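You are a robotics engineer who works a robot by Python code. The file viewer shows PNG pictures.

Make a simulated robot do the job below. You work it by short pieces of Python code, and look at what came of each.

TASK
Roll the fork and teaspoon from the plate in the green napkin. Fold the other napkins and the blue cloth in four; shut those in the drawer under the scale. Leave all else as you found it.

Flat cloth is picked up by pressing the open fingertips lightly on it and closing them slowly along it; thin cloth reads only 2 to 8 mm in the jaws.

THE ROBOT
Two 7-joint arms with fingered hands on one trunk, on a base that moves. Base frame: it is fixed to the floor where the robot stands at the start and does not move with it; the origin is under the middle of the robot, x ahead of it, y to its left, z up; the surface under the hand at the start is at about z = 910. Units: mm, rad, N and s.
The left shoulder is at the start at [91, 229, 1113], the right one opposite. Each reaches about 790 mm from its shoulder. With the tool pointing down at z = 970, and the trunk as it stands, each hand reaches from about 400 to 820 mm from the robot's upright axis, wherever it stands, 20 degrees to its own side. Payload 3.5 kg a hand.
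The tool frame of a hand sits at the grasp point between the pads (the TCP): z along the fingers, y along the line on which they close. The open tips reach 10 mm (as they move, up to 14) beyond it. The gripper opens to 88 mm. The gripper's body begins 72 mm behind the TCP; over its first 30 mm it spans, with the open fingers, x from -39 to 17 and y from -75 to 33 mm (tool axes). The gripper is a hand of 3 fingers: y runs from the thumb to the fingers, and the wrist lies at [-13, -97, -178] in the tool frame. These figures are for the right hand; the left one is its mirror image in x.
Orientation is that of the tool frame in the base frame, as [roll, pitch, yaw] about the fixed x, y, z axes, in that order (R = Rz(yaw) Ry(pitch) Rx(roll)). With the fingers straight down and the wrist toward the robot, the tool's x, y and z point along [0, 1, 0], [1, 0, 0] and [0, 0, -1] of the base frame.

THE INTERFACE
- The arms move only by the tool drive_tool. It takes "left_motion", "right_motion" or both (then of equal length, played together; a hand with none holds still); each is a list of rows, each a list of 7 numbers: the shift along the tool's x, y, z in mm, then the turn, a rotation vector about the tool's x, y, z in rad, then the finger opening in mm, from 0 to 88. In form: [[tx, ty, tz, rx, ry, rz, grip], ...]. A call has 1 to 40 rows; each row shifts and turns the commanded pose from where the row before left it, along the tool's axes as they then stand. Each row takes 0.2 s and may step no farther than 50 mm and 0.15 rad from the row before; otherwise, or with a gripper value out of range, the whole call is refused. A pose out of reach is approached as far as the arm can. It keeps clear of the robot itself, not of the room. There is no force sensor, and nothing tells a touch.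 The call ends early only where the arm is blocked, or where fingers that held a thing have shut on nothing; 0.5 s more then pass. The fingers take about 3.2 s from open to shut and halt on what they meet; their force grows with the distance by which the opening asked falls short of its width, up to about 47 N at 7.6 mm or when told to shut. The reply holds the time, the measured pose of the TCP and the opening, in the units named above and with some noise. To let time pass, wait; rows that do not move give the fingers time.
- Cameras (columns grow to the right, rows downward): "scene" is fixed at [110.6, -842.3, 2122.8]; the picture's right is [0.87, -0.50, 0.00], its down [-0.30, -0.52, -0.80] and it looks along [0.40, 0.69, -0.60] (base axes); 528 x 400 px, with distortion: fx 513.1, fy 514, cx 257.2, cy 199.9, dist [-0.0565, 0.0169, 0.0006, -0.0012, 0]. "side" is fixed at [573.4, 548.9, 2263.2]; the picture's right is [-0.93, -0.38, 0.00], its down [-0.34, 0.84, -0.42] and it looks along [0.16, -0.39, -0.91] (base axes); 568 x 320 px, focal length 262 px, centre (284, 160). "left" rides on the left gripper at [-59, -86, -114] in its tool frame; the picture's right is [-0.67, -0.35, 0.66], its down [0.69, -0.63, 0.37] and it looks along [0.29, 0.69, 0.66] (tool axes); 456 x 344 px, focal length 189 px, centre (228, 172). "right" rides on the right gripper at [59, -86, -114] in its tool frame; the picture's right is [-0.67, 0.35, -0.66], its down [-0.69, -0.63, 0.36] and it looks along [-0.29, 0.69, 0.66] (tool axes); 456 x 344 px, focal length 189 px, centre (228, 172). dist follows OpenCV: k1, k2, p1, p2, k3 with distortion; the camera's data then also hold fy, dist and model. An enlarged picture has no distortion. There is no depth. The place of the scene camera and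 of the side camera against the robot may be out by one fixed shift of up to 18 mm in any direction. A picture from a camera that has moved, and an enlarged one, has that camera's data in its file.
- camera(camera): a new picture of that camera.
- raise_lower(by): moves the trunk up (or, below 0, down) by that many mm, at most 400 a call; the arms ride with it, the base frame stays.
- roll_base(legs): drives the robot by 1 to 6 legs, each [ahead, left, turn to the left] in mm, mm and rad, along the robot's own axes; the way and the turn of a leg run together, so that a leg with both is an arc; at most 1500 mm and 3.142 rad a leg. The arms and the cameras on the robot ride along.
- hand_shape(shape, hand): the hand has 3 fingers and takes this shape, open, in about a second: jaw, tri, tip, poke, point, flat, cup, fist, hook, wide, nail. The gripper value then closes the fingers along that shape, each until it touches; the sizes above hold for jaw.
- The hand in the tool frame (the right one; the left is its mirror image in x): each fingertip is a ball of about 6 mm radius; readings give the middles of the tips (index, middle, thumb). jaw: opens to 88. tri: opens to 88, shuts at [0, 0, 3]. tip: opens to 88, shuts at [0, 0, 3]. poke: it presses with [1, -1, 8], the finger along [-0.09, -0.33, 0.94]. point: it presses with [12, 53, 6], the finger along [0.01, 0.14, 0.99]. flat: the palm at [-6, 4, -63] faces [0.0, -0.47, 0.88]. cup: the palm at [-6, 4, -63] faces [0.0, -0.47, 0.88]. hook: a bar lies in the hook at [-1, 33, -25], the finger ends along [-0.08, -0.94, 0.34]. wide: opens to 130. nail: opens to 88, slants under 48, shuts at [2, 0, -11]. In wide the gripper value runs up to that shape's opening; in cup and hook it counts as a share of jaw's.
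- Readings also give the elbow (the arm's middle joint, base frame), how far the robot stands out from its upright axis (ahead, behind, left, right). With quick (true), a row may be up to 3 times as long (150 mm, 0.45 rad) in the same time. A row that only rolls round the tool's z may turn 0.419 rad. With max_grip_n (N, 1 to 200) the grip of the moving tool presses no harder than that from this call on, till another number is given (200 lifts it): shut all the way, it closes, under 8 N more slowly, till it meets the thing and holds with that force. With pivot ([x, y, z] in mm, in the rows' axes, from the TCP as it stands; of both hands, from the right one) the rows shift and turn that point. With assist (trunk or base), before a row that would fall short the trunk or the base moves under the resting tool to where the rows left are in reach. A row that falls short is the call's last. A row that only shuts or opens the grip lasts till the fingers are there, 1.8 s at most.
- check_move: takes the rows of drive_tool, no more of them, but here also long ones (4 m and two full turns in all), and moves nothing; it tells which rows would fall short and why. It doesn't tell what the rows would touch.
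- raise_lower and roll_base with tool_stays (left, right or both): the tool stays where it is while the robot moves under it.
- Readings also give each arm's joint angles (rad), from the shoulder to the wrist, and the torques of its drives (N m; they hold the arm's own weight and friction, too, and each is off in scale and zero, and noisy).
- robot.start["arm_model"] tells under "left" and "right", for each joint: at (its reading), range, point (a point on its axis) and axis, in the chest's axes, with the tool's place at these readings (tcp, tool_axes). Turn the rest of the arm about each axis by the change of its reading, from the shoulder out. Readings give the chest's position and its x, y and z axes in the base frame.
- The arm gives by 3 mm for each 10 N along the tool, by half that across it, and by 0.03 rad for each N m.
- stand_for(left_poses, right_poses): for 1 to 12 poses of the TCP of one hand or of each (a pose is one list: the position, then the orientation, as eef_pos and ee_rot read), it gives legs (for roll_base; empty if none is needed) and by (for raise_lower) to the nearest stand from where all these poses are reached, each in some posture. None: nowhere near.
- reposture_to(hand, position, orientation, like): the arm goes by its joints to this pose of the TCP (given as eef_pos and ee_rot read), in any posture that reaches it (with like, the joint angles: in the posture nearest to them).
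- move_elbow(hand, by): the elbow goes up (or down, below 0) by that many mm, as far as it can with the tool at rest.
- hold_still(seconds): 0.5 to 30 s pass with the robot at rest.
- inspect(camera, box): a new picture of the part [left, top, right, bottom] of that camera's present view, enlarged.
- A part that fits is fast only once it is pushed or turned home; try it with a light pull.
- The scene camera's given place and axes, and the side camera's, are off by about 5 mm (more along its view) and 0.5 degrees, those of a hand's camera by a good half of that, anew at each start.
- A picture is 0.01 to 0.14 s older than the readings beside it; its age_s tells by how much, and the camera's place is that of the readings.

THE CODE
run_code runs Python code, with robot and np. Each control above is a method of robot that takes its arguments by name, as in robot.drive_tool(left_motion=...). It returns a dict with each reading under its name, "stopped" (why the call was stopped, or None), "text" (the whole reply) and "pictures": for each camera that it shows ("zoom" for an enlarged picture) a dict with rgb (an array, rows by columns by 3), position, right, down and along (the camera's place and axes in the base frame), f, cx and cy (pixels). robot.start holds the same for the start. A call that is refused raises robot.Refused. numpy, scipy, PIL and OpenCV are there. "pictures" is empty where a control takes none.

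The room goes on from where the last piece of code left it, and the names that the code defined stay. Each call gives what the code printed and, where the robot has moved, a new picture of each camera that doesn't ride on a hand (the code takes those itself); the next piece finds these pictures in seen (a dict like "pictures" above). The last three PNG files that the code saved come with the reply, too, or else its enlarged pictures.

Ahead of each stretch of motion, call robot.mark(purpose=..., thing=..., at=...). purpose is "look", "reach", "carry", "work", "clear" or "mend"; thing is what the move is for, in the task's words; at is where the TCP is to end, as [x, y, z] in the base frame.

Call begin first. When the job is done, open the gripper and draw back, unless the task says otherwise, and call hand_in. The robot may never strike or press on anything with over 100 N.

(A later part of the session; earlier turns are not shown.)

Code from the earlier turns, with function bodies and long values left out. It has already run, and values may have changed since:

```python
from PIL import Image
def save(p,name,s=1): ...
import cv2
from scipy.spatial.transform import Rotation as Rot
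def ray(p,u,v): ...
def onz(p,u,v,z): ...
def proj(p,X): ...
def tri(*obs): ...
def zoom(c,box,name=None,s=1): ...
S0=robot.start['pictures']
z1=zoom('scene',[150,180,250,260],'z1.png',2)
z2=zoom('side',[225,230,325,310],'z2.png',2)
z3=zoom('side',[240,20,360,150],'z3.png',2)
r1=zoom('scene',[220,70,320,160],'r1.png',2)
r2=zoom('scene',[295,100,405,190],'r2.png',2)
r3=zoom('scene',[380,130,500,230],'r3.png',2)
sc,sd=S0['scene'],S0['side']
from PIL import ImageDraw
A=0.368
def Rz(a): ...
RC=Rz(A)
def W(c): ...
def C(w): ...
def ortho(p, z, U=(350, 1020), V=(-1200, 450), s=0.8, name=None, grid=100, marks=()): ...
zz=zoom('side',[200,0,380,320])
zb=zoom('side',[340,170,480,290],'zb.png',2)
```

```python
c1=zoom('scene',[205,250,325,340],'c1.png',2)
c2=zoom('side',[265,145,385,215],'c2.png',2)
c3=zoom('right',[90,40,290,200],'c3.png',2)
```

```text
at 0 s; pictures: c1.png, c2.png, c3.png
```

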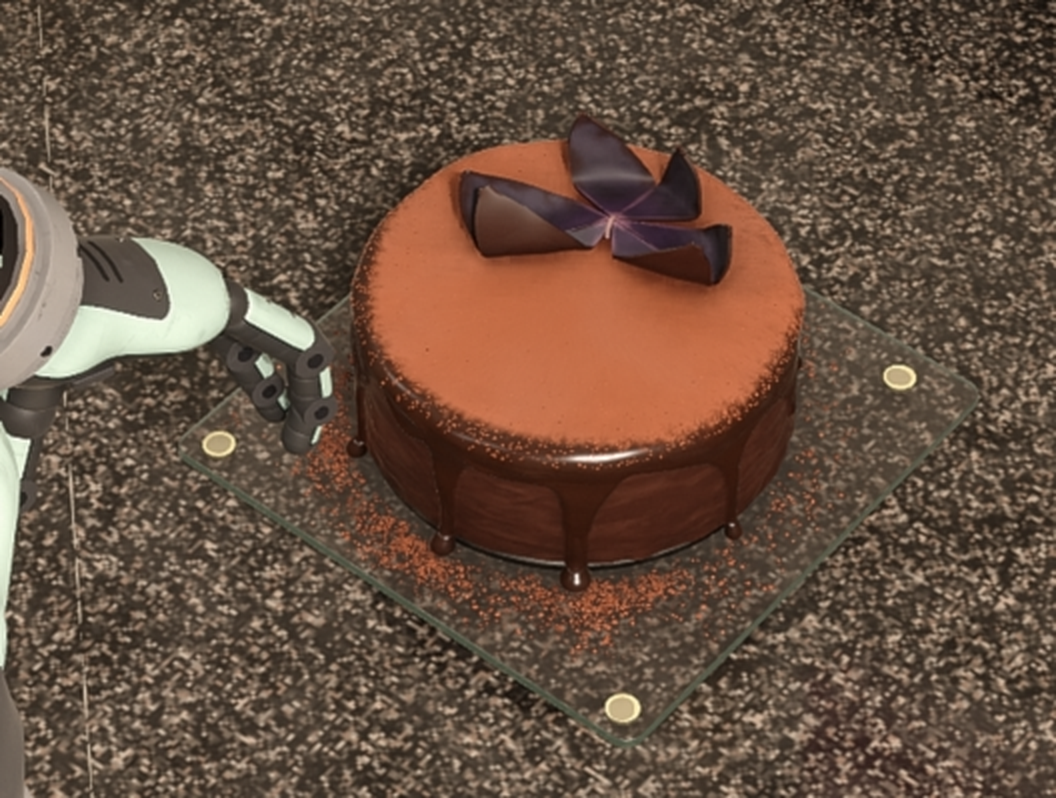

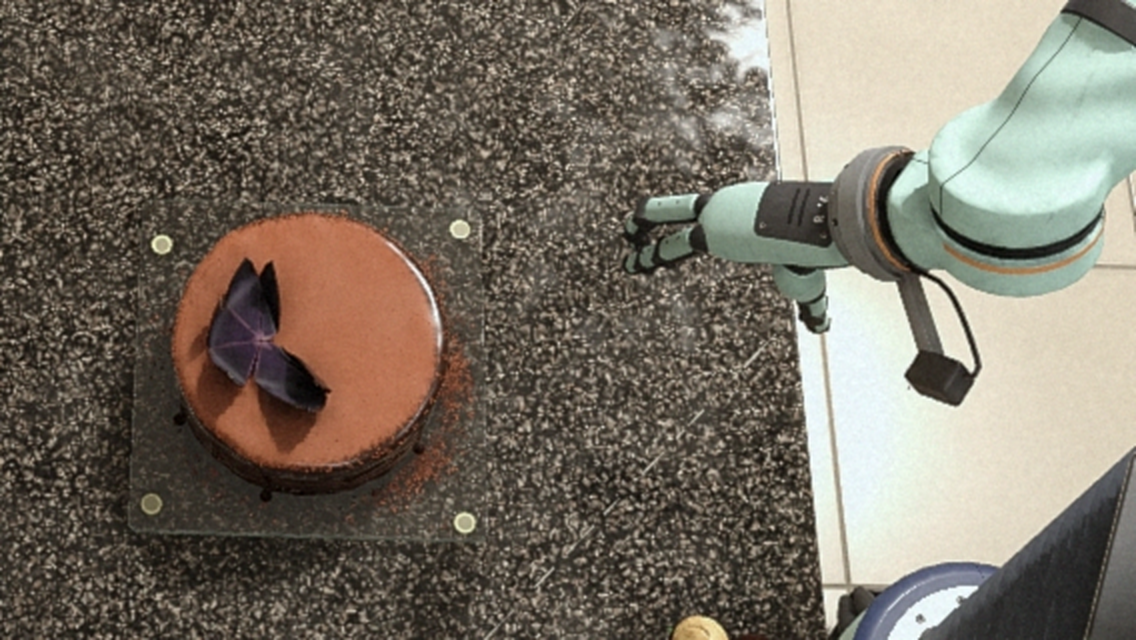

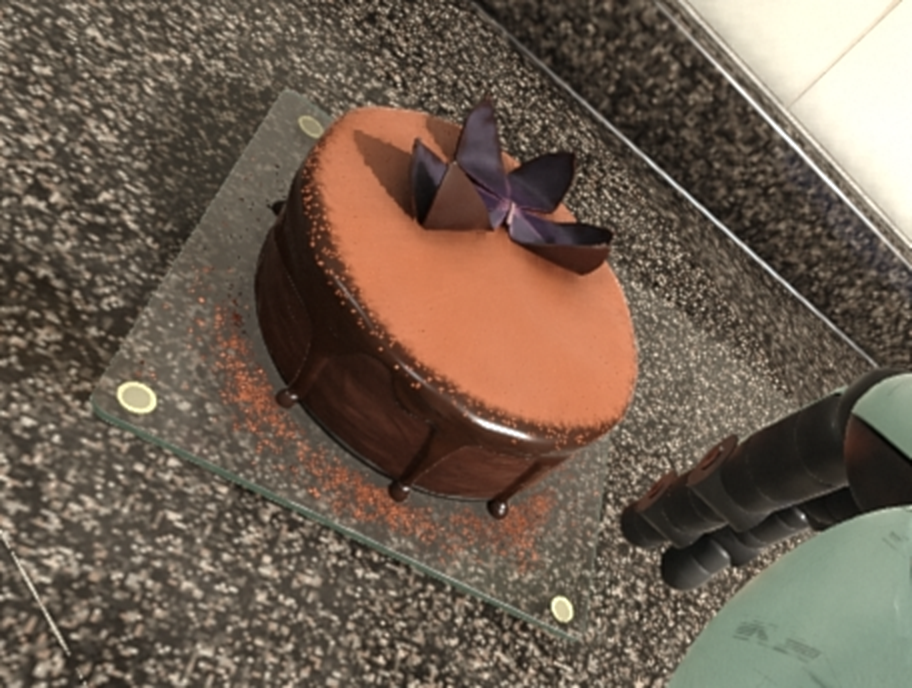

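```python
c4=zoom('left',[170,70,290,170],'c4.png',2)
c5=zoom('scene',[310,320,470,400],'c5.png',2)
c6=zoom('side',[185,150,265,255],'c6.png',2)
```

```text
at 0 s; pictures: c4.png, c5.png, c6.png
```

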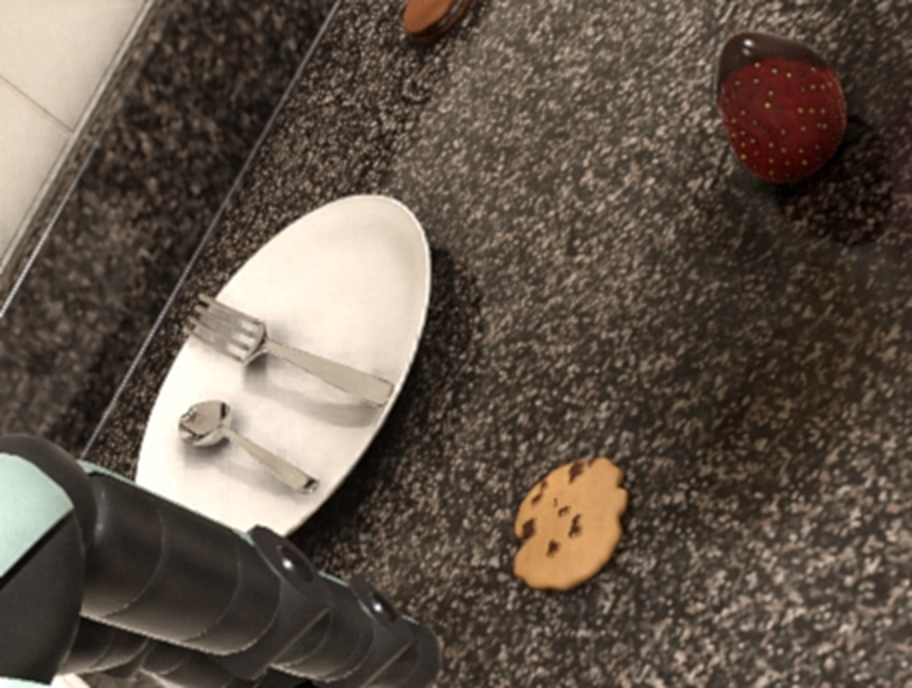

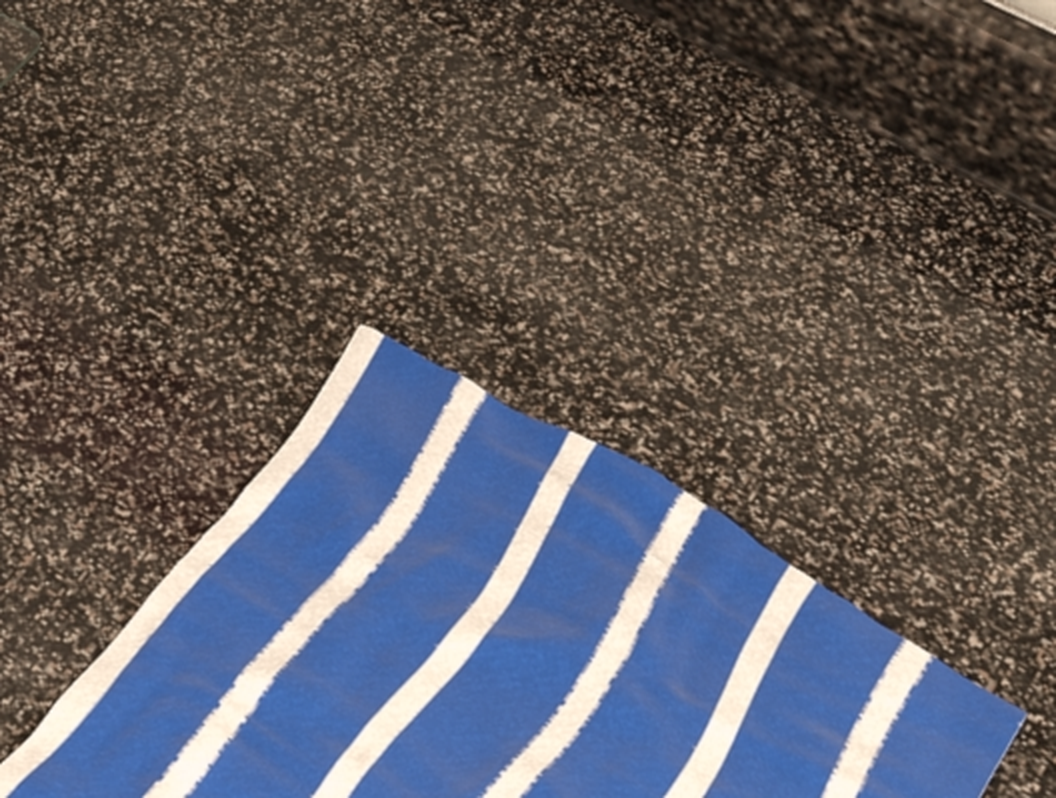

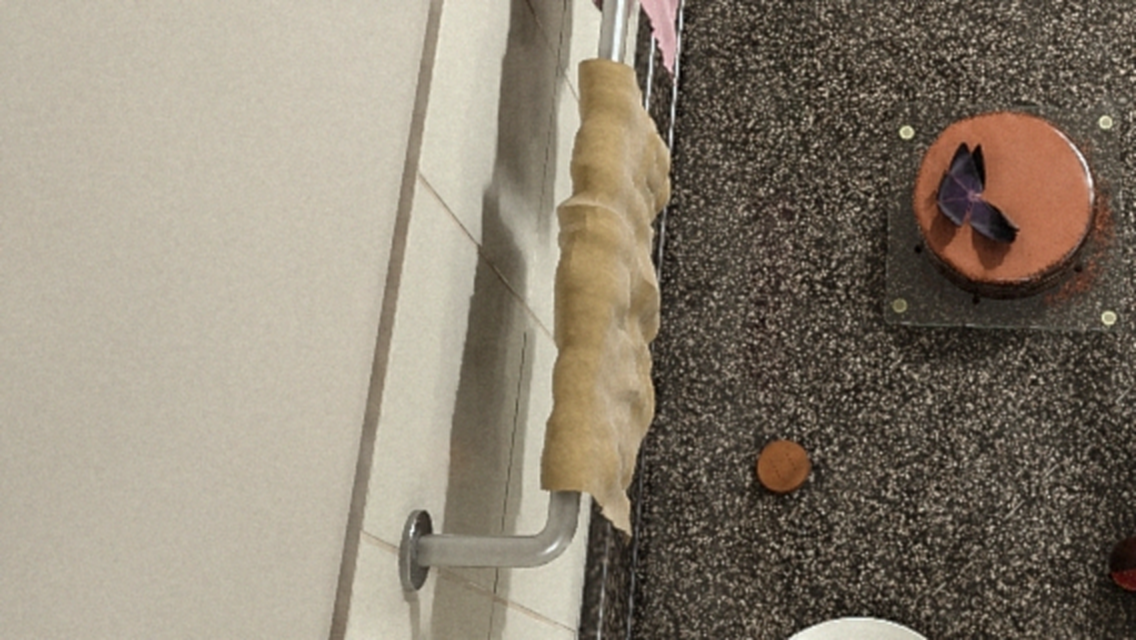

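```python
c7=zoom('right',[270,200,400,320],'c7.png',2)
c8=zoom('side',[205,30,275,105],'c8.png',2)
c9=zoom('side',[205,90,275,170],'c9.png',2)
```

```text
at 0 s; pictures: c7.png, c8.png, c9.png
```

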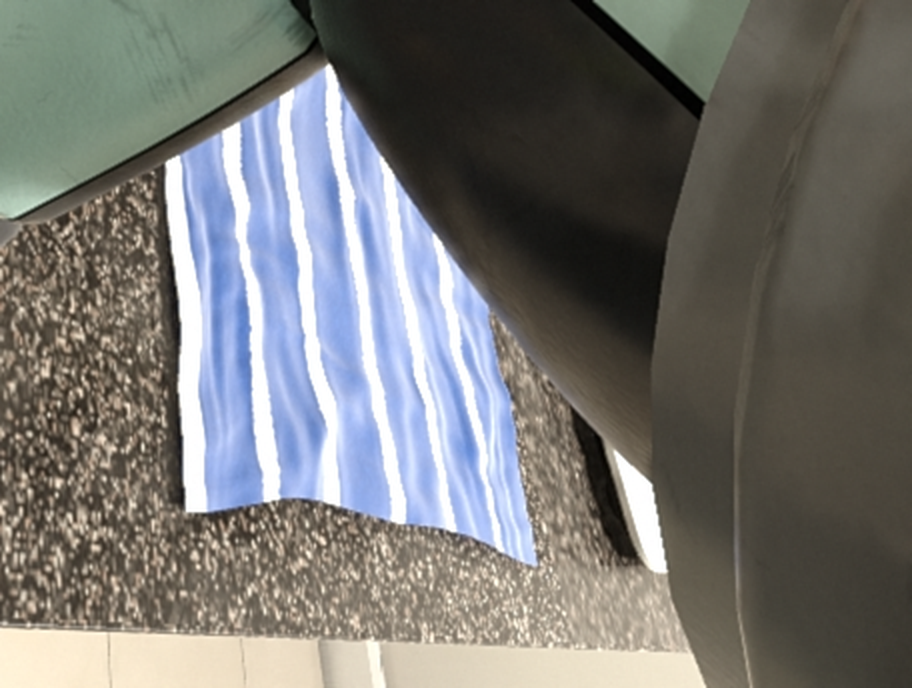

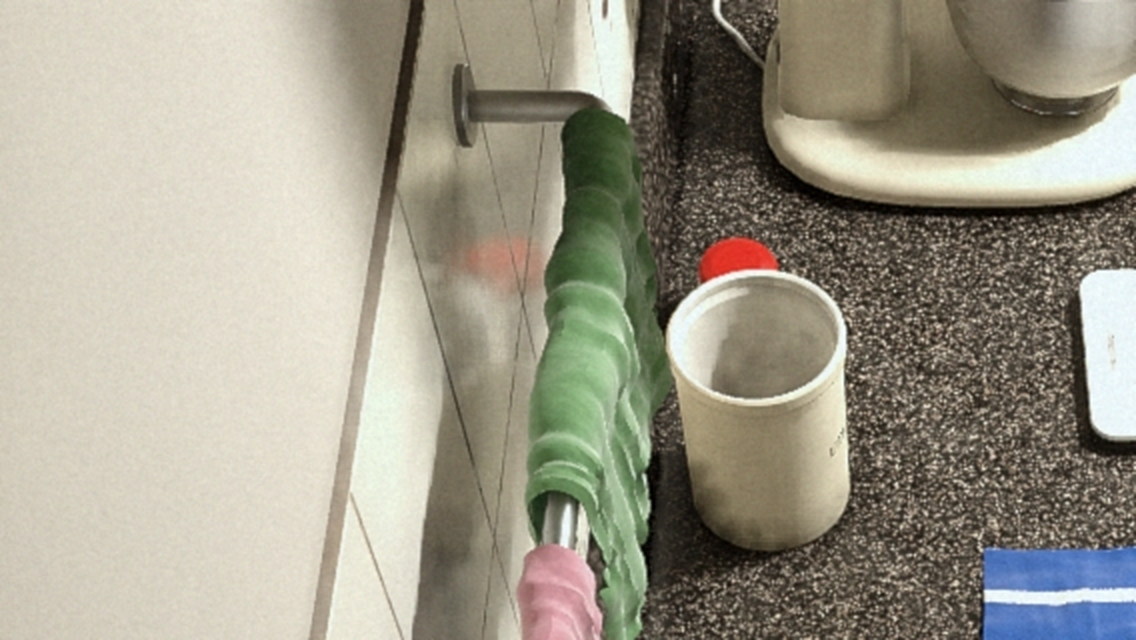

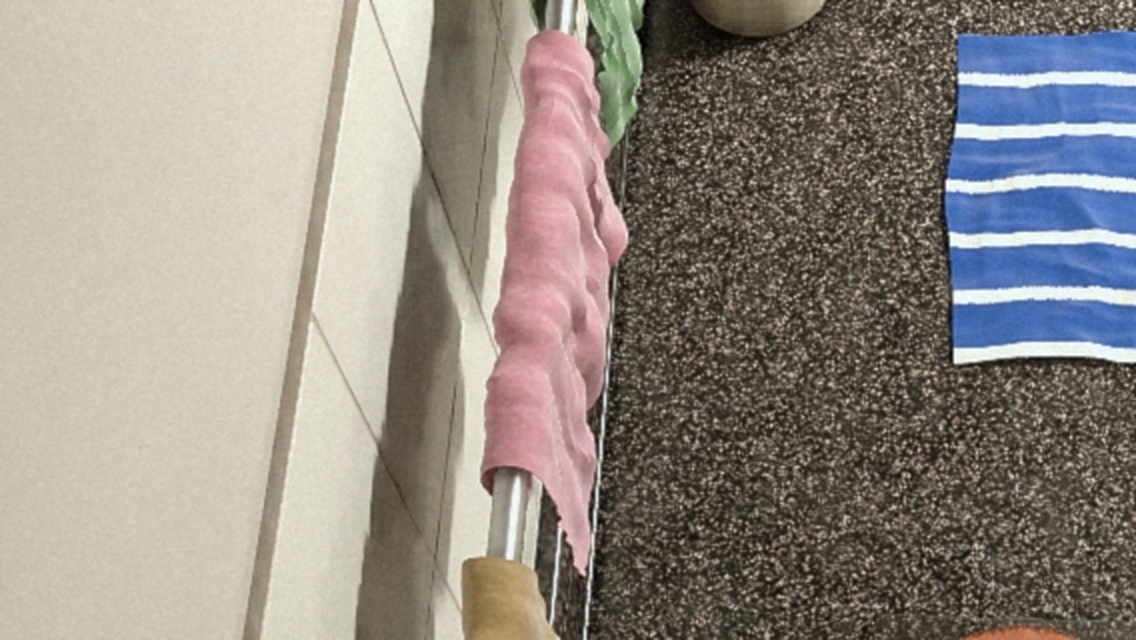

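```python
from scipy.optimize import least_squares
st=robot.start
def RofE(e): return Rot.from_euler('xyz',e).as_matrix()
def tips(r,h):
    return np.array(r[h+'_eef_pos'])+np.array(r[h+'_fingertips'])@RofE(r[h+'_ee_rot']).T
TR=tips(st,'right')
H=lambda cam,p,u,v:(cam,p,u/2,v/2)
PTS=[ # (known xyz or None, z prior or None, obs)
 (None,(912,3),[H('scene',c1,218,443),H('side',c2,465,522),H('right',c3,137,397)]),
 (None,(912,3),[H('scene',c1,622,708),H('side',c2,460,229),H('right',c3,562,609)]),
 (None,(912,3),[H('scene',c1,899,377),H('side',c2,162,244)]),
 (None,(912,3),[H('side',c2,151,503),H('right',c3,310,126)]),
 (None,None,[H('scene',c1,612,222),H('side',c2,262,342),H('right',c3,508,208)]),
 (TR[1],None,[H('scene',c1,297,438),H('right',c3,682,570)]),
 (TR[0],None,[H('scene',c1,272,412),H('side',c2,634,262),H('right',c3,640,525)]),
 (TR[2],None,[H('side',c2,820,323)]),
 (None,None,[H('scene',z1,314,537),H('side',z2,711,337),H('left',c4,388,393)]),
 (None,None,[H('scene',z1,283,462),H('side',z2,662,423),H('left',c4,313,487)]),
 (None,None,[H('scene',z1,723,287),H('side',z2,380,293),H('left',c4,202,295)]),
 (None,None,[H('scene',z1,685,270),H('side',z2,377,330),H('left',c4,185,328)]),
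 (None,(917,5),[H('side',z2,909,398),H('left',c4,552,547)]),
 (None,(910,3),[H('scene',z1,581,88),H('side',z2,222,602)]),
 (None,(913,3),[H('scene',c5,360,325),H('side',c9,954,363)]),
 (None,(913,3),[H('scene',c5,1025,716),H('side',c9,959,35)]),
 (None,(913,3),[H('side',z3,763,575),H('right',c7,186,512)]),
 (None,(913,3),[H('side',z3,748,373),H('right',c7,537,565)]),
 (None,None,[H('scene',r1,318,120),H('side',c6,422,550)]),
 (None,None,[H('scene',r2,148,510),H('side',c9,583,575)]),
 (None,None,[H('scene',r1,219,503),H('side',c6,629,535)]),
]
CAMS=['scene','side','left','right']
def applyc(p,cam,x):
    i=CAMS.index(cam); t=x[6*i:6*i+3].copy(); w=x[6*i+3:6*i+6]
    q=dict(p)
    if cam in('scene','side'):
        t=t+x[24:27]; R=Rot.from_rotvec(w).as_matrix()
    else:  # offsets in the camera's own axes
        B=np.stack([p['right'],p['down'],p['along']],1); t=B@t; R=Rot.from_rotvec(B@w).as_matrix()
    q['position']=np.array(p['position'])+t
    for k in('right','down','along'): q[k]=R@np.array(p[k])
    return q
def fit(PTS):
    X0=[]
    for kn,zp,obs in PTS:
        X0.append(kn if kn is not None else tri(*[(p,u,v) for _,p,u,v in obs])[0])
    x0=np.r_[np.zeros(27),np.ravel(X0)]
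    def res(x):
        r=[]
        for i,c in enumerate(CAMS):
            s=1 if i<2 else .55
            r+=list(x[6*i:6*i+3]/(4*s))+list(x[6*i+3:6*i+6]/(0.007*s))
        r+=list(x[24:27]/10)
        for j,(kn,zp,obs) in enumerate(PTS):
            X=x[27+3*j:30+3*j]
            if kn is not None: r+=list((X-kn)/1.5)
            if zp is not None: r.append((X[2]-zp[0])/zp[1])
            for cam,p,u,v in obs:
                q=applyc(p,cam,x); r+=list((proj(q,X)[0]-[u,v])/1.2)
        return np.array(r)
    s=least_squares(res,x0,loss='soft_l1',x_scale=np.r_[np.tile([1,1,1,.002,.002,.002],4),np.ones(len(x0)-24)])
    return s
sol=fit(PTS); CX=sol.x[:27]
np.set_printoptions(precision=4); print(CX[:24].reshape(4,6),CX[24:]); np.set_printoptions(precision=1)
for j,(kn,zp,obs) in enumerate(PTS):
    X=sol.x[27+3*j:30+3*j]
    print(j,C(X),[np.round(proj(applyc(p,c,CX),X)[0]-[u,v],1).tolist() for c,p,u,v in obs])
```

```text
[[ 0.2849 -2.1306  2.4436 -0.0009  0.0064  0.0052]
 [-0.2081  1.3802 -3.4595  0.0058 -0.0016 -0.0032]
 [-1.1833  0.8868  0.3813 -0.0023 -0.0016 -0.0005]
 [ 0.5003  3.0395  3.3426 -0.0009 -0.0018  0.0044]] [ 0.4779 -3.8568 -3.5203]
0 [586.3 -73.2 914.6] [[0.1, 0.4], [-0.1, 0.2], [-0.0, -0.2]]
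1 [ 583.4 -256.   914.6] [[-0.0, 0.3], [-0.0, -0.2], [-0.3, -0.3]]
2 [ 764.3 -243.2  914.4] [[-0.0, 0.3], [-0.3, 0.2]]
3 [767.1 -81.2 914.5] [[-0.1, 0.8], [0.3, 0.4]]
4 [ 705.2 -156.6  984.7] [[-0.3, 0.1], [-0.4, -0.4], [-0.0, 0.0]]
5 [ 503.5 -186.7 1067.5] [[-0.3, 0.3], [0.1, -0.4]]
6 [ 508.  -172.9 1067.9] [[0.2, -1.8], [0.2, 1.0], [0.3, 1.0]]
7 [ 413.1 -140.7 1070.3] [[-0.2, -0.8]]
8 [695.5 266.7 930.8] [[0.2, -0.2], [0.4, -0.3], [-0.0, 0.3]]
9 [723.7 313.5 922.5] [[0.2, 0.2], [0.2, 0.6], [-0.1, -0.3]]
10 [889.6 246.6 935.8] [[0.1, 0.0], [0.1, 0.1], [0.0, -0.1]]
11 [889.8 266.2 934.6] [[0.3, -0.3], [0.4, -0.1], [0.0, 0.4]]
12 [579.8 297.5 913.4] [[0.2, -0.0], [-0.1, -0.1]]
13 [974.  406.5 909.4] [[-2.3, 0.1], [-2.3, -1.7]]
14 [ 723.7 -475.7  913.7] [[-0.1, 0.1], [-0.2, 0.0]]
15 [ 722.1 -777.9  913. ] [[-0.0, 0.0], [-0.1, -0.1]]
16 [ 420.  -472.3  914.2] [[0.5, -0.9], [-0.3, -0.1]]
17 [ 419.  -770.3  914.2] [[-0.2, -0.3], [-0.2, 0.1]]
18 [ 994.7  192.6 1419.1] [[-1.4, 0.3], [-1.5, -1.5]]
19 [ 907.9 -120.4 1299.5] [[1.8, -0.5], [2.7, 5.9]]
20 [ 909.3  169.6 1303.5] [[0.6, -0.2], [0.8, 0.7]]
at 0 s; pictures: none, as the robot has not moved
```

```python
def cal(p,cam): return applyc(p,cam,CX)
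_zoom=zoom
def zoom(c,box,name=None,s=2):
    p=cal(_zoom(c,box,name,s),c); p['s']=s; return p
def onU(p,u,v,U):
    o,d=ray(p,u,v); o=C(o); d=C(d); return o+d*(U-o[0])/d[0]
def onZ(p,u,v,z): return C(onz(p,u,v,z))
R1,R2,R3=[cal(p,'scene') for p in(r1,r2,r3)]
C6,C8,C9,Z3,C2,ZB=[cal(p,'side') for p in(c6,c8,c9,z3,c2,zb)]
print('edge',[onZ(Z3,u/2,v/2,910) for u,v in[(737,0),(766,300),(797,630)]],onZ(C2,820/2,560/2,910),onZ(ZB,302/2,630/2,910))
print('edge r',[onZ(cal(c7,'right'),u/2,v/2,910) for u,v in[(0,626),(680,652)]])
# rail
for u,v in[(563,510),(613,30)]: print('rail',onZ(C6,u/2,v/2,1419))
print(onZ(C9,512/2,520/2,1419),onZ(C8,562/2,520/2,1419),onZ(C8,470/2,105/2,1419))
for nm,p,q in [('tan',R1,[(219,503),(740,697),(793,659),(800,345),(245,170)]),('pink',R2,[(148,510),(757,708),(808,686),(210,135),(872,362)]),('green',R3,[(106,442),(773,743),(825,650),(215,110)])]:
    print(nm,[onU(p,u/2,v/2,U) for (u,v),U in zip(q,[908,908,945,925,925] if nm!='green' else [905,905,945,925])])
print('rail z',onU(R1,850/2,412/2,925),onU(R3,140/2,137/2,925))
print('green corners',tri((R3,773/2,743/2),(C8,640/2,230/2)))
print('cab',onU(R3,830/2,663/2,680),onZ(Z3,582/2,20/2,1450))
print('base',[onz(ZB,u/2,v/2,z) for u,v,z in[(330,197,250),(275,290,250),(295,470,250),(490,550,250),(280,215,80)]])
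```

```text
edge [array([  385.6, -1480.2,   910. ]), array([ 385.1, -894.4,  910. ]), array([ 385.8, -398.4,  910. ])] [383.4 -55.3 910. ] [384.9 329.8 910. ]
edge r [array([ 383.6, -378.2,  910. ]), array([ 386.5, -954.6,  910. ])]
rail [ 923.7  173.3 1419. ]
rail [ 924.7  -99.8 1419. ]
[ 922.5  -99.5 1419. ] [ 924.9 -385.3 1419. ] [ 996.4 -655.9 1419. ]
tan [array([ 908. ,  169.3, 1304.1]), array([ 908. ,  -69. , 1310.1]), array([ 945. ,  -65.3, 1306.7]), array([ 925.,  -75., 1439.]), array([ 925. ,  166.6, 1431.9])]
pink [array([ 908. , -118.8, 1298.5]), array([ 908. , -348.6, 1315.6]), array([ 945. , -348.4, 1304.2]), array([ 925. , -122.6, 1435. ]), array([ 925. , -359.5, 1436.4])]
green [array([ 905. , -386.7, 1316. ]), array([ 905. , -622. , 1303.3]), array([ 945. , -620.8, 1315.6]), array([ 925. , -395. , 1441.8])]
rail z [ 925.   -96.  1421.3] [ 925.  -371.2 1422.7]
green corners (array([1072. , -268.7, 1328.7]), [22.9, 22.9])
cab [ 680.  -671.6 1498.9] [ 666.5 -736.8 1450. ]
base [array([ 187.4, -171. ,  250. ]), array([225.8, -10.8, 250. ]), array([136.4, 212. , 250. ]), array([-127.8,  212.3,  250. ]), array([ 220.4, -174.3,   80. ])]
at 0 s; pictures: none, as the robot has not moved
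```

```python
AM=robot.start['arm_model']
def rodr(a,t):
    a=np.asarray(a,float); a=a/np.linalg.norm(a); K=np.array([[0,-a[2],a[1]],[a[2],0,-a[0]],[-a[1],a[0],0]])
    return np.eye(3)+np.sin(t)*K+(1-np.cos(t))*K@K
def fk(h,q):
    m=AM[h]; R=np.eye(3); t=np.zeros(3); P=[];Ax=[]
    for i in range(7):
        p=np.array(m['point'][i]); a=np.array(m['axis'][i])
        P.append(R@p+t); Ax.append(R@a)
        Ri=rodr(a,q[i]-m['at'][i]); t=R@(p-Ri@p)+t; R=R@Ri
    return R@np.array(m['tcp'])+t, R@np.array(m['tool_axes']).T, np.array(P), np.array(Ax)
def chest(r): return np.array(r['chest position']), np.array(r['chest axes']).T
def ik(h,p,R,q0,ch,it=60,qref=None,kref=0.0):
    cp,cR=ch; p=cR.T@(p-cp); R=cR.T@R; q=np.array(q0,float); lim=np.array(AM[h]['range'])
    for k in range(it):
        x,Rx,P,Ax=fk(h,q)
        e=np.r_[(p-x)/300,Rot.from_matrix(R@Rx.T).as_rotvec()]
        J=np.vstack([np.cross(Ax,x-P).T/300,Ax.T])
        if np.linalg.norm(e)<1e-3 and (kref==0 or k>25): break
        Ji=J.T@np.linalg.inv(J@J.T+2e-3*np.eye(6)); dq=Ji@e
        if kref and k<25: dq+=(np.eye(7)-Ji@J)@((qref-q)*kref)
        dq*=min(1,0.4/max(1e-9,np.abs(dq).max()))
        q=np.clip(q+dq,lim[:,0]+.02,lim[:,1]-.02)
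    x,Rx,P,Ax=fk(h,q)
    return q,np.linalg.norm(p-x),np.linalg.norm(Rot.from_matrix(R@Rx.T).as_rotvec()),P@cR.T+cp
def Rx(a): return rodr([1,0,0],a)
def Ry(a): return rodr([0,1,0],a)
D=np.pi/180
DOWN=np.array([[0,1,0],[1,0,0],[0,0,-1.]]).T
def ori(tilt=0,yaw=0,flip=False,side=0):
    # counter axes; tilt: tool z from straight down toward the wall (deg); yaw about the vertical; flip: thumb on the far/top side
    R=DOWN@(Rz(np.pi) if flip else np.eye(3))
    return RC@Rz(yaw*D)@Rx(side*D)@Ry(-tilt*D)@R
def pose6(c,R): return list(map(float,np.r_[W(c),Rot.from_matrix(R).as_euler('xyz')]))
for h in('left','right'):
    x,Rr,P,Ax=fk(h,st[h+'_joint angles']); cp,cR=chest(st); print(cR@x+cp,st[h+'_eef_pos'],cR@P[3]+cp)
def sf(L,Rr):
    r=robot.stand_for(**{k:[pose6(*p) for p in v] for k,v in(('left_poses',L),('right_poses',Rr)) if v})
    return r
for t in(135,150):
  for fl in(True,False):
    r=sf([((905,-405,1325),ori(t,0,fl))],[((905,-605,1325),ori(t,0,fl))]); print(t,fl,r['text'] if isinstance(r,dict) else r)
```

```text
[ 174.   473.8 1113.9] [176.9, 475.2, 1111.6] [ 276.5  287.8 1344.8]
[ 484.    14.8 1074.1] [486.6, 16.1, 1071.3] [ 285.5 -251.3 1343.8]
135 True legs: [[300.0, -375.0, 0.0], [0.0, 0.0, 0.262]]
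by: 0.0
135 False legs: None
by: None
150 True legs: [[300.0, -375.0, 0.0], [0.0, 0.0, 0.262]]
by: -100.0
150 False legs: None
by: None
at 0 s; pictures: scene, side
```

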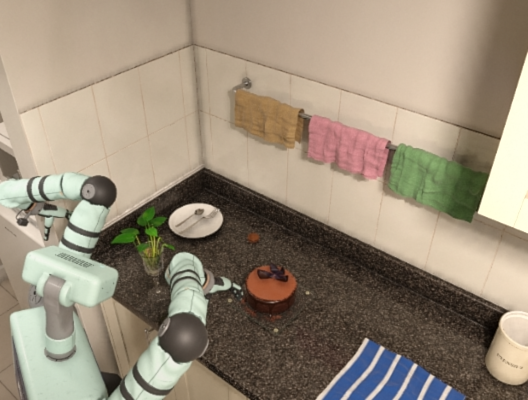

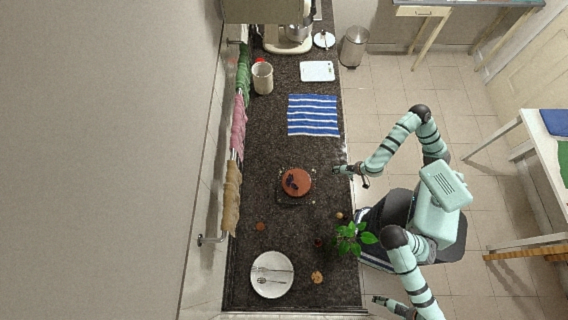

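```python
p1=zoom('scene',[100,190,200,300],'p1.png')
p2=zoom('side',[320,205,390,265],'p2.png')
p3=zoom('left',[180,0,456,200],'p3.png')
```

```text
at 0 s; pictures: p1.png, p2.png, p3.png
```

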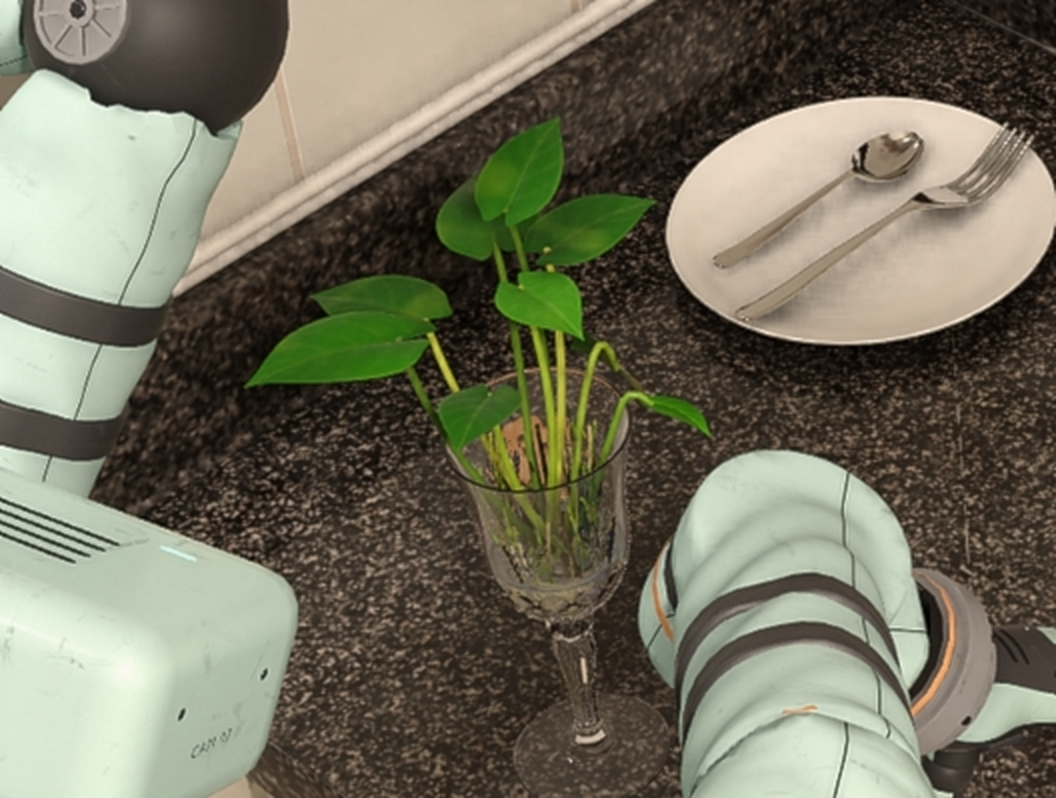

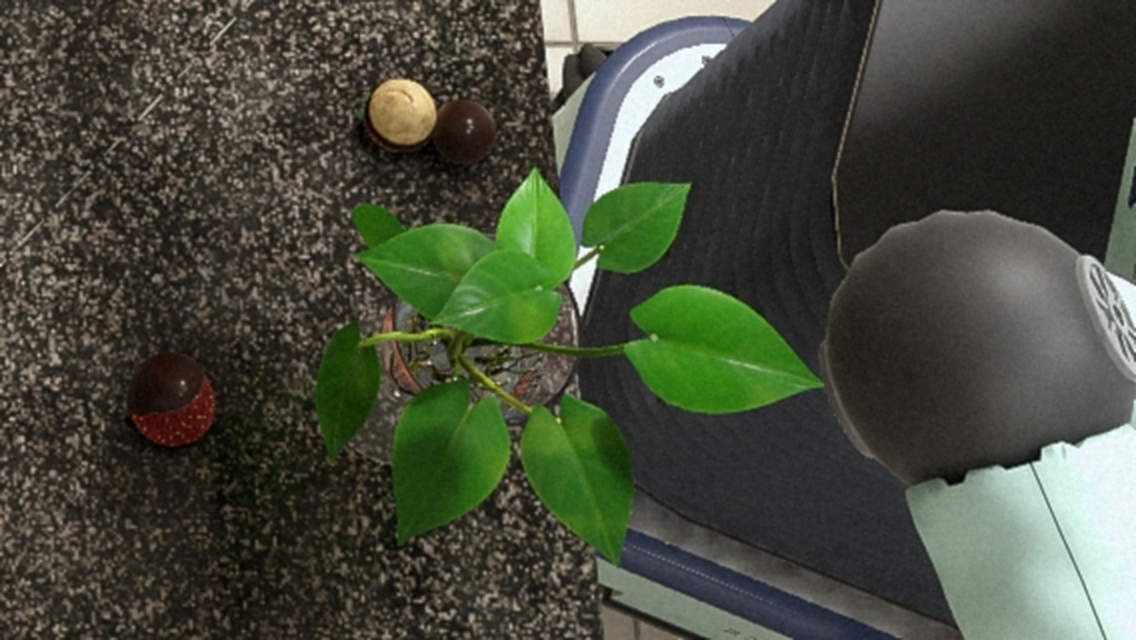

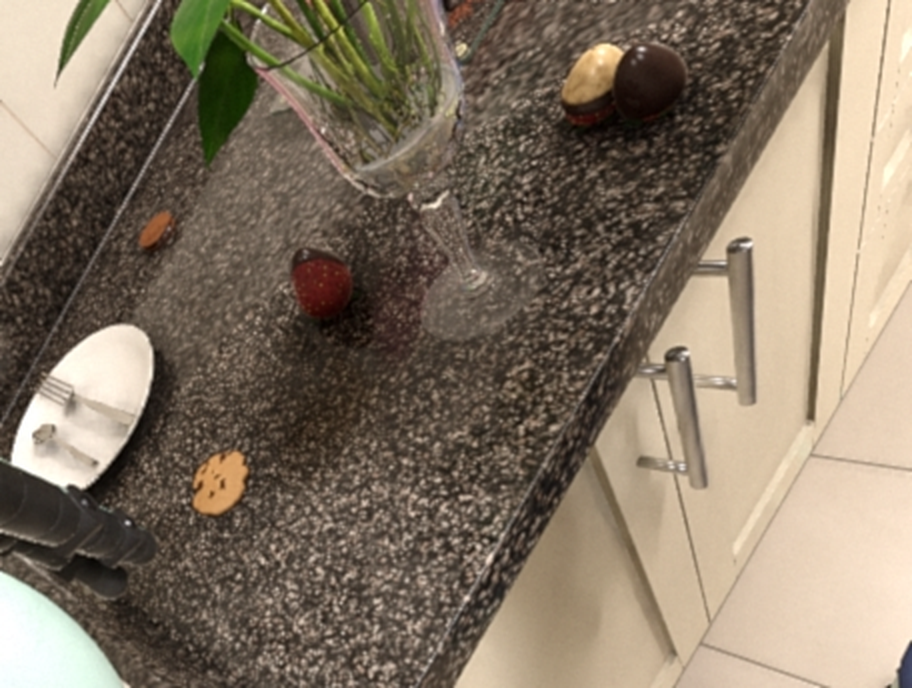

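```python
def T2(*obs):
    X,e=tri(*[(p,u/p.get('s',2),v/p.get('s',2)) for p,u,v in obs]); return C(X),e
for a_,b_ in[((247,386),(823,385)),((558,118),(434,320)),((654,203),(355,257)),((583,340),(534,169)),((455,455),(690,184)),((312,297),(619,566))]:
    print(T2((p1,*a_),(p2,*b_)))
print('foot',T2((p1,590,745),(p3,480,285)))
def chest_at(U,V,hd=0,z=1088,pitch=.219,x=37):
    Rb=Rz(A+hd); return W([U,V,0])+Rb@np.array([x,0,z]), Rb@Ry(pitch)
rng=np.random.default_rng(0)
def sols(h,c,R,ch,n=40):
    lim=np.array(AM[h]['range']); out=[]
    for i in range(n):
        q,ep,er,P=ik(h,W(c),R,rng.uniform(lim[:,0],lim[:,1]),ch,it=50)
        if ep<2 and er<.01: out.append((q,C(P[3])))
    return out
np.set_printoptions(precision=2)
ch=chest_at(105,-505)
for h,v in(('left',-405),('right',-605)):
    print(h)
    S=sols(h,(905,v,1325),ori(135,0,True),ch)
    for q,e in sorted(S,key=lambda s:s[1][2]): print(q,e.round())
```

```text
(array([ 362.6,  155.2, 1178.9]), [0.8, 0.8])
(array([ 514.5,  140.9, 1223.6]), [0.7, 0.7])
(array([ 533.6,  112. , 1182.8]), [0.3, 0.3])
(array([ 462. ,   76.5, 1177.5]), [0.8, 0.8])
(array([ 397.7,   78.7, 1162.3]), [0.2, 0.2])
(array([ 435.4,  216.7, 1142.5]), [0.9, 0.9])
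foot (array([464.4, 121.4, 916.4]), [1.3, 1.3])
left
[ 1.76  0.01  0.4   0.88 -0.31 -0.74 -2.71] [ 489. -368. 1092.]
[ 1.84 -0.12  0.77  0.89 -0.47 -0.64 -2.98] [ 476. -401. 1103.]
[ 1.76  0.36 -0.39  0.88  0.09 -0.89 -2.12] [ 503. -290. 1115.]
[ 1.77  0.39 -0.45  0.88  0.12 -0.89 -2.08] [ 503. -285. 1120.]
[ 1.77  0.39 -0.46  0.88  0.12 -0.89 -2.08] [ 503. -285. 1120.]
[ 1.99 -0.21  1.19  0.89 -0.6  -0.51  2.98] [ 460. -429. 1127.]
[ 1.99 -0.21  1.19  0.89 -0.6  -0.51  2.98] [ 460. -429. 1127.]
[ 1.99 -0.21  1.19  0.89 -0.6  -0.51  2.98] [ 460. -429. 1127.]
[ 1.99 -0.21  1.19  0.89 -0.6  -0.51  2.98] [ 460. -429. 1127.]
[ 1.99 -0.21  1.19  0.89 -0.6  -0.51  2.98] [ 460. -429. 1127.]
[ 1.99 -0.21  1.19  0.89 -0.6  -0.51  2.98] [ 460. -429. 1127.]
[ 1.79  0.43 -0.56  0.88  2.84  0.9   0.66] [ 503. -277. 1128.]
[ 2.27 -0.22  1.89  0.9  -0.61 -0.29  2.29] [ 437. -446. 1184.]
[ 2.01  0.61 -1.25  0.9   0.46 -0.87 -1.57] [ 490. -251. 1192.]
[ 2.37 -0.17  2.17  0.89 -0.42 -0.22  1.84] [ 431. -443. 1209.]
[ 2.43 -0.13  2.33  0.89  2.84  0.19 -1.77] [ 427. -437. 1224.]
[ 2.43 -0.13  2.34  0.89 -0.19 -0.19  1.45] [ 427. -437. 1224.]
[ 2.48 -0.06  2.55  0.89  0.2  -0.18  0.86] [ 425. -427. 1242.]
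[ 2.29  0.61 -1.93  0.89 -2.84  0.74  1.59] [ 466. -268. 1252.]
[ 2.29  0.61 -1.93  0.89 -2.84  0.74  1.59] [ 466. -269. 1252.]
[ 2.29  0.6  -1.94  0.89 -2.84  0.74  1.6 ] [ 465. -269. 1252.]
right
[ 1.75  0.03  0.34  0.87 -0.29 -0.76 -2.65] [ 490. -649. 1092.]
[1.74 0.1  0.18 0.87 2.51 0.79 0.19] [ 495. -665. 1093.]
[ 1.74  0.26 -0.18  0.87  2.66  0.86  0.41] [ 502. -701. 1103.]
[ 1.96 -0.2   1.1   0.89  2.28  0.54 -0.35] [ 463. -588. 1122.]
[ 2.   -0.21  1.2   0.89 -0.62 -0.5   2.98] [ 459. -583. 1129.]
[ 2.   -0.21  1.2   0.89 -0.62 -0.5   2.98] [ 459. -583. 1129.]
[ 2.   -0.21  1.2   0.89 -0.62 -0.5   2.98] [ 459. -583. 1129.]
[ 2.   -0.21  1.2   0.89 -0.62 -0.5   2.98] [ 459. -583. 1129.]
[ 2.   -0.21  1.2   0.89 -0.62 -0.5   2.98] [ 459. -583. 1129.]
[ 2.   -0.21  1.2   0.89 -0.62 -0.5   2.98] [ 459. -583. 1129.]
[ 1.8   0.43 -0.57  0.88  2.84  0.9   0.67] [ 503. -734. 1129.]
[ 1.8   0.43 -0.57  0.88  2.84  0.9   0.67] [ 503. -734. 1129.]
[ 1.8   0.43 -0.57  0.88  2.84  0.9   0.67] [ 503. -734. 1129.]
[ 1.87  0.51 -0.83  0.88  0.3  -0.9  -1.83] [ 500. -749. 1151.]
[ 1.97  0.59 -1.14  0.89  0.42 -0.88 -1.63] [ 493. -758. 1180.]
[ 2.28 -0.22  1.92  0.89  2.38  0.27 -1.01] [ 436. -566. 1187.]
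[ 2.42 -0.14  2.31  0.88 -0.24 -0.18  1.52] [ 428. -574. 1221.]
[ 2.17  0.62 -1.63  0.89  0.59 -0.81 -1.34] [ 477. -755. 1227.]
[ 2.19  0.62 -1.69  0.89  0.61 -0.79 -1.31] [ 475. -753. 1232.]
[ 2.28  0.6  -1.91  0.89  0.68 -0.75 -1.18] [ 466. -743. 1250.]
[ 2.29  0.6  -1.93  0.89 -2.84  0.74  1.58] [ 466. -742. 1251.]
[ 2.29  0.6  -1.93  0.89 -2.84  0.74  1.58] [ 466. -742. 1251.]
[ 2.29  0.6  -1.93  0.89 -2.84  0.74  1.59] [ 466. -742. 1251.]
[ 2.33  0.58 -2.06  0.89  0.71 -0.71 -1.1 ] [ 461. -734. 1260.]
[ 2.47  0.46 -2.48  0.88  0.81 -0.58 -0.84] [ 445. -700. 1281.]
[ 2.48  0.43 -2.55  0.88  0.83 -0.56 -0.79] [ 442. -694. 1283.]
[ 2.48  0.43 -2.55  0.88  0.83 -0.56 -0.79] [ 442. -694. 1283.]
at 0 s; pictures: none, as the robot has not moved
```

```python
from scipy.interpolate import PchipInterpolator
from scipy.spatial.transform import Slerp
LAST=dict(robot.start); CMD={}; GR={'left':88.,'right':88.}; LOG=[]
def meas(h,r=None):
    r=r or LAST; return np.array(r[h+'_eef_pos'],float),RofE(r[h+'_ee_rot'])
def sync(hs=('left','right')):
    for h in hs: CMD[h]=meas(h)
sync()
def upd(r):
    LAST.update({k:v for k,v in r.items() if k!='pictures'}); LOG.append({k:v for k,v in r.items() if k!='pictures'}); return r
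def basec():
    x,y,t=LAST['robot x, y, heading']; c=C([x,y,0]); return c[0],c[1],t-A
def show(hs=('left','right')):
    print('t',LAST['time_s'],'stopped',LAST['stopped'],'base',np.round(basec(),3),'chest',C(LAST['chest position']),'pitch %.3f'%np.arcsin(-LAST['chest axes'][0][2]))
    for h in hs:
        p,R=meas(h); pc,Rc=CMD[h]
        print(' ',h,C(p),'off',C(p-pc),'ang %.3f'%np.linalg.norm(Rot.from_matrix(R@Rc.T).as_rotvec()),'g',LAST[h+'_grip_width'],'q',np.round(LAST[h+'_joint angles'],2),'elb',C(LAST[h+'_elbow']).round())
def plan(L=None,R=None,v=40,w=.13,ease=True,smooth=True,nmin=1):
    WP={h:x for h,x in(('left',L),('right',R)) if x}
    n=max(len(x) for x in WP.values()); full={}
    for h,x in WP.items():
        cur=[(CMD[h][0],CMD[h][1],GR[h])]
        for wp in list(x)+[None]*(n-len(x)):
            p,Rm,g=cur[-1]
            if wp is not None:
                if wp[0] is not None: p=W(wp[0])
                if len(wp)>1 and wp[1] is not None: Rm=wp[1]
                if len(wp)>2 and wp[2] is not None: g=wp[2]
            cur.append((p,Rm,g))
        full[h]=cur
    d=[max(max(np.linalg.norm(c[i+1][0]-c[i][0])/v,np.linalg.norm(Rot.from_matrix(c[i][1].T@c[i+1][1]).as_rotvec())/w) for c in full.values())+1e-3 for i in range(n)]
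    s=np.r_[0,np.cumsum(d)]; N=max(nmin,int(np.ceil(s[-1]+(1 if ease and s[-1]>2 else 0))))
    while True:
        wts=np.ones(N)
        if ease and N>=4: wts[0]=wts[-1]=.5
        ss=np.minimum(np.r_[0,np.cumsum(wts)]/wts.sum()*s[-1],s[-1]); out={};ok=True
        for h,c in full.items():
            Pw=np.array([k[0] for k in c])
            P=W(PchipInterpolator(s,C(Pw))(ss)) if (smooth and n>1) else np.stack([np.interp(ss,s,Pw[:,j]) for j in range(3)],1)
            Rs=Slerp(s,Rot.from_matrix([k[1] for k in c]))(ss).as_matrix()
            rows=[]
            for i in range(N):
                t=Rs[i].T@(P[i+1]-P[i]); r=Rot.from_matrix(Rs[i].T@Rs[i+1]).as_rotvec()
                if np.linalg.norm(t)>49.5 or np.linalg.norm(r)>.149: ok=False
                k=min(n,int(np.searchsorted(s,ss[i]+1e-6)))
                rows.append([float(a) for a in np.r_[t,r,c[max(k,1)][2]]])
            out[h]=(rows,P,Rs)
        if ok: return out
        N+=1
def chk(*a,**k):
    o=plan(*a,**k); r=robot.check_move(**{h+'_motion':x[0][:40] for h,x in o.items()})
    print('rows',len(next(iter(o.values()))[0]),r['text']); return r
def run(o,quiet=False,**kw):
    N=len(next(iter(o.values()))[0])
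    for i in range(0,N,40):
        r=upd(robot.drive_tool(**{h+'_motion':x[0][i:i+40] for h,x in o.items()},**kw)); j=min(N,i+40)
        for h,x in o.items(): CMD[h]=(x[1][j],x[2][j]); GR[h]=x[0][j-1][6]
        if r['stopped']:
            print(r['text']); sync(list(o)); show(); raise RuntimeError('stopped')
    if not quiet: show(list(o))
    return r
def go(L=None,R=None,v=40,w=.13,ease=True,smooth=True,nmin=1,quiet=False,**kw):
    return run(plan(L,R,v,w,ease,smooth,nmin),quiet,**kw)
def mark(purpose,thing,c): robot.mark(purpose=purpose,thing=thing,at=[float(round(a,1)) for a in W(c)])
def leg_to(cur,tgt):
    # constant-twist leg from cur (U,V,hd) to tgt
    d=Rz(-cur[2])[:2,:2]@(np.array(tgt[:2],float)-cur[:2]); th=tgt[2]-cur[2]
    if abs(th)>1e-4:
        M=np.array([[np.sin(th),-(1-np.cos(th))],[1-np.cos(th),np.sin(th)]])/th; d=np.linalg.solve(M,d)
    return [float(d[0]),float(d[1]),float(th)]
def base_to(*tg,**kw):
    cur=np.array(basec()); legs=[]
    for t in tg: legs.append(leg_to(cur,np.array(t,float))); cur=np.array(t,float)
    r=upd(robot.roll_base(legs=legs,**kw)); sync(); 
    if r['stopped']: print(r['text'])
    show(); return r
def cam(c): 
    p=cal(robot.camera(camera=c)['pictures'][c],c); p['s']=1; return p
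mark('reach','blue cloth (make room for the green napkin)',(590,-490,1071))
r=base_to((10,-170,0),(105,-505,0))
print(r['stands out'])
a=cam('left');b=cam('right'); save(np.hstack([a['rgb'],b['rgb']]),'h.png',1.7)
```

```text
t 4.0 stopped None base [ 107.12 -507.73    0.  ] chest [ 142.21 -505.93 1087.7 ] pitch 0.219
  left [ 278.9   -31.33 1111.7 ] off [0. 0. 0.] ang 0.000 g 87.6 q [ 2.6   0.67  1.24  2.22  0.3   2.27 -0.11] elb [ 379. -217. 1345.]
  right [ 590.88 -488.9  1071.1 ] off [0. 0. 0.] ang 0.000 g 87.6 q [ 2.66  0.72 -1.93  1.85 -1.77  1.25 -1.9 ] elb [ 391. -756. 1344.]
[550.0, 260.0, 540.0, 320.0]
at 4 s; pictures: scene, side, h.png
```

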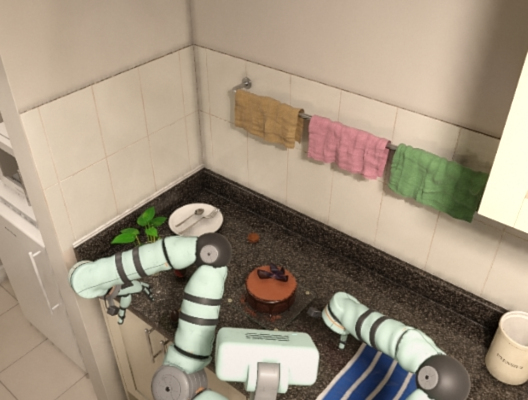

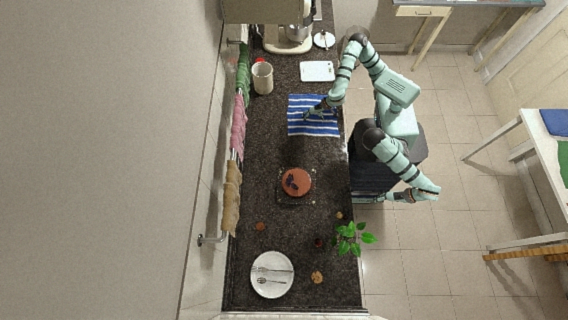

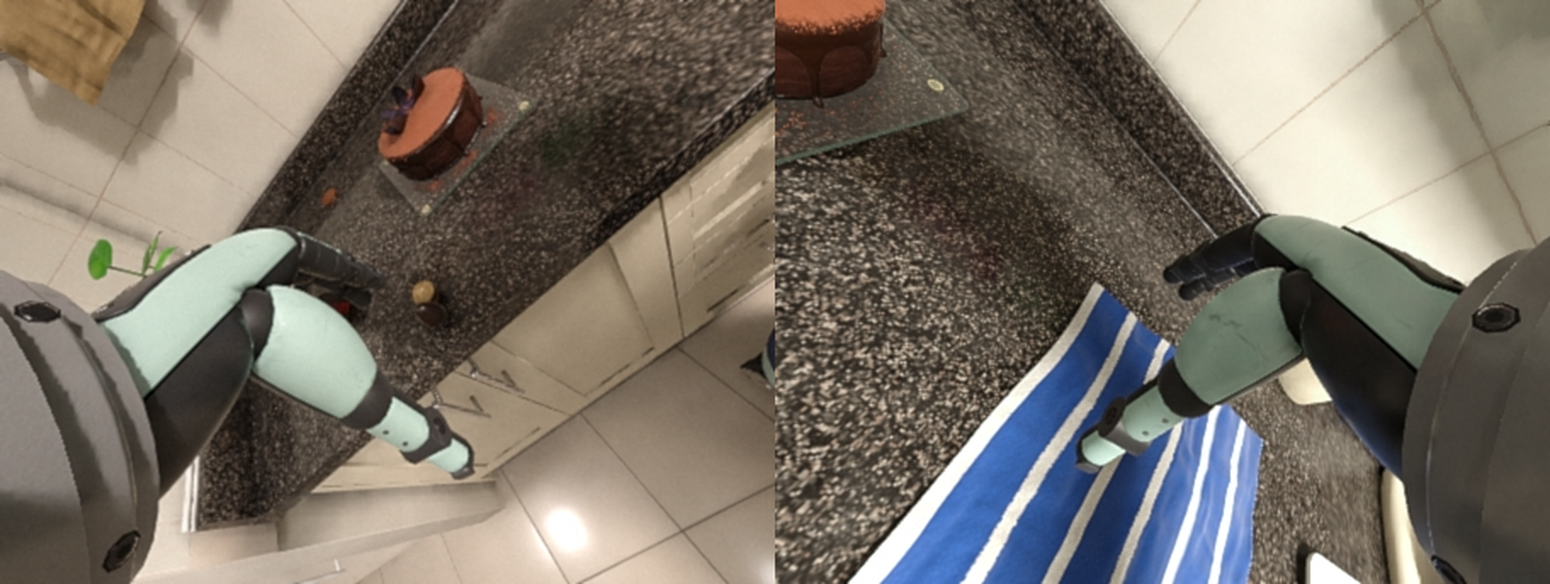

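```python
d1=zoom('right',[0,0,140,105],'d1.png')
d2=zoom('right',[130,150,400,344],'d2.png')
d3=zoom('left',[330,30,456,200],'d3.png')
```

```text
at 4 s; pictures: d1.png, d2.png, d3.png
```

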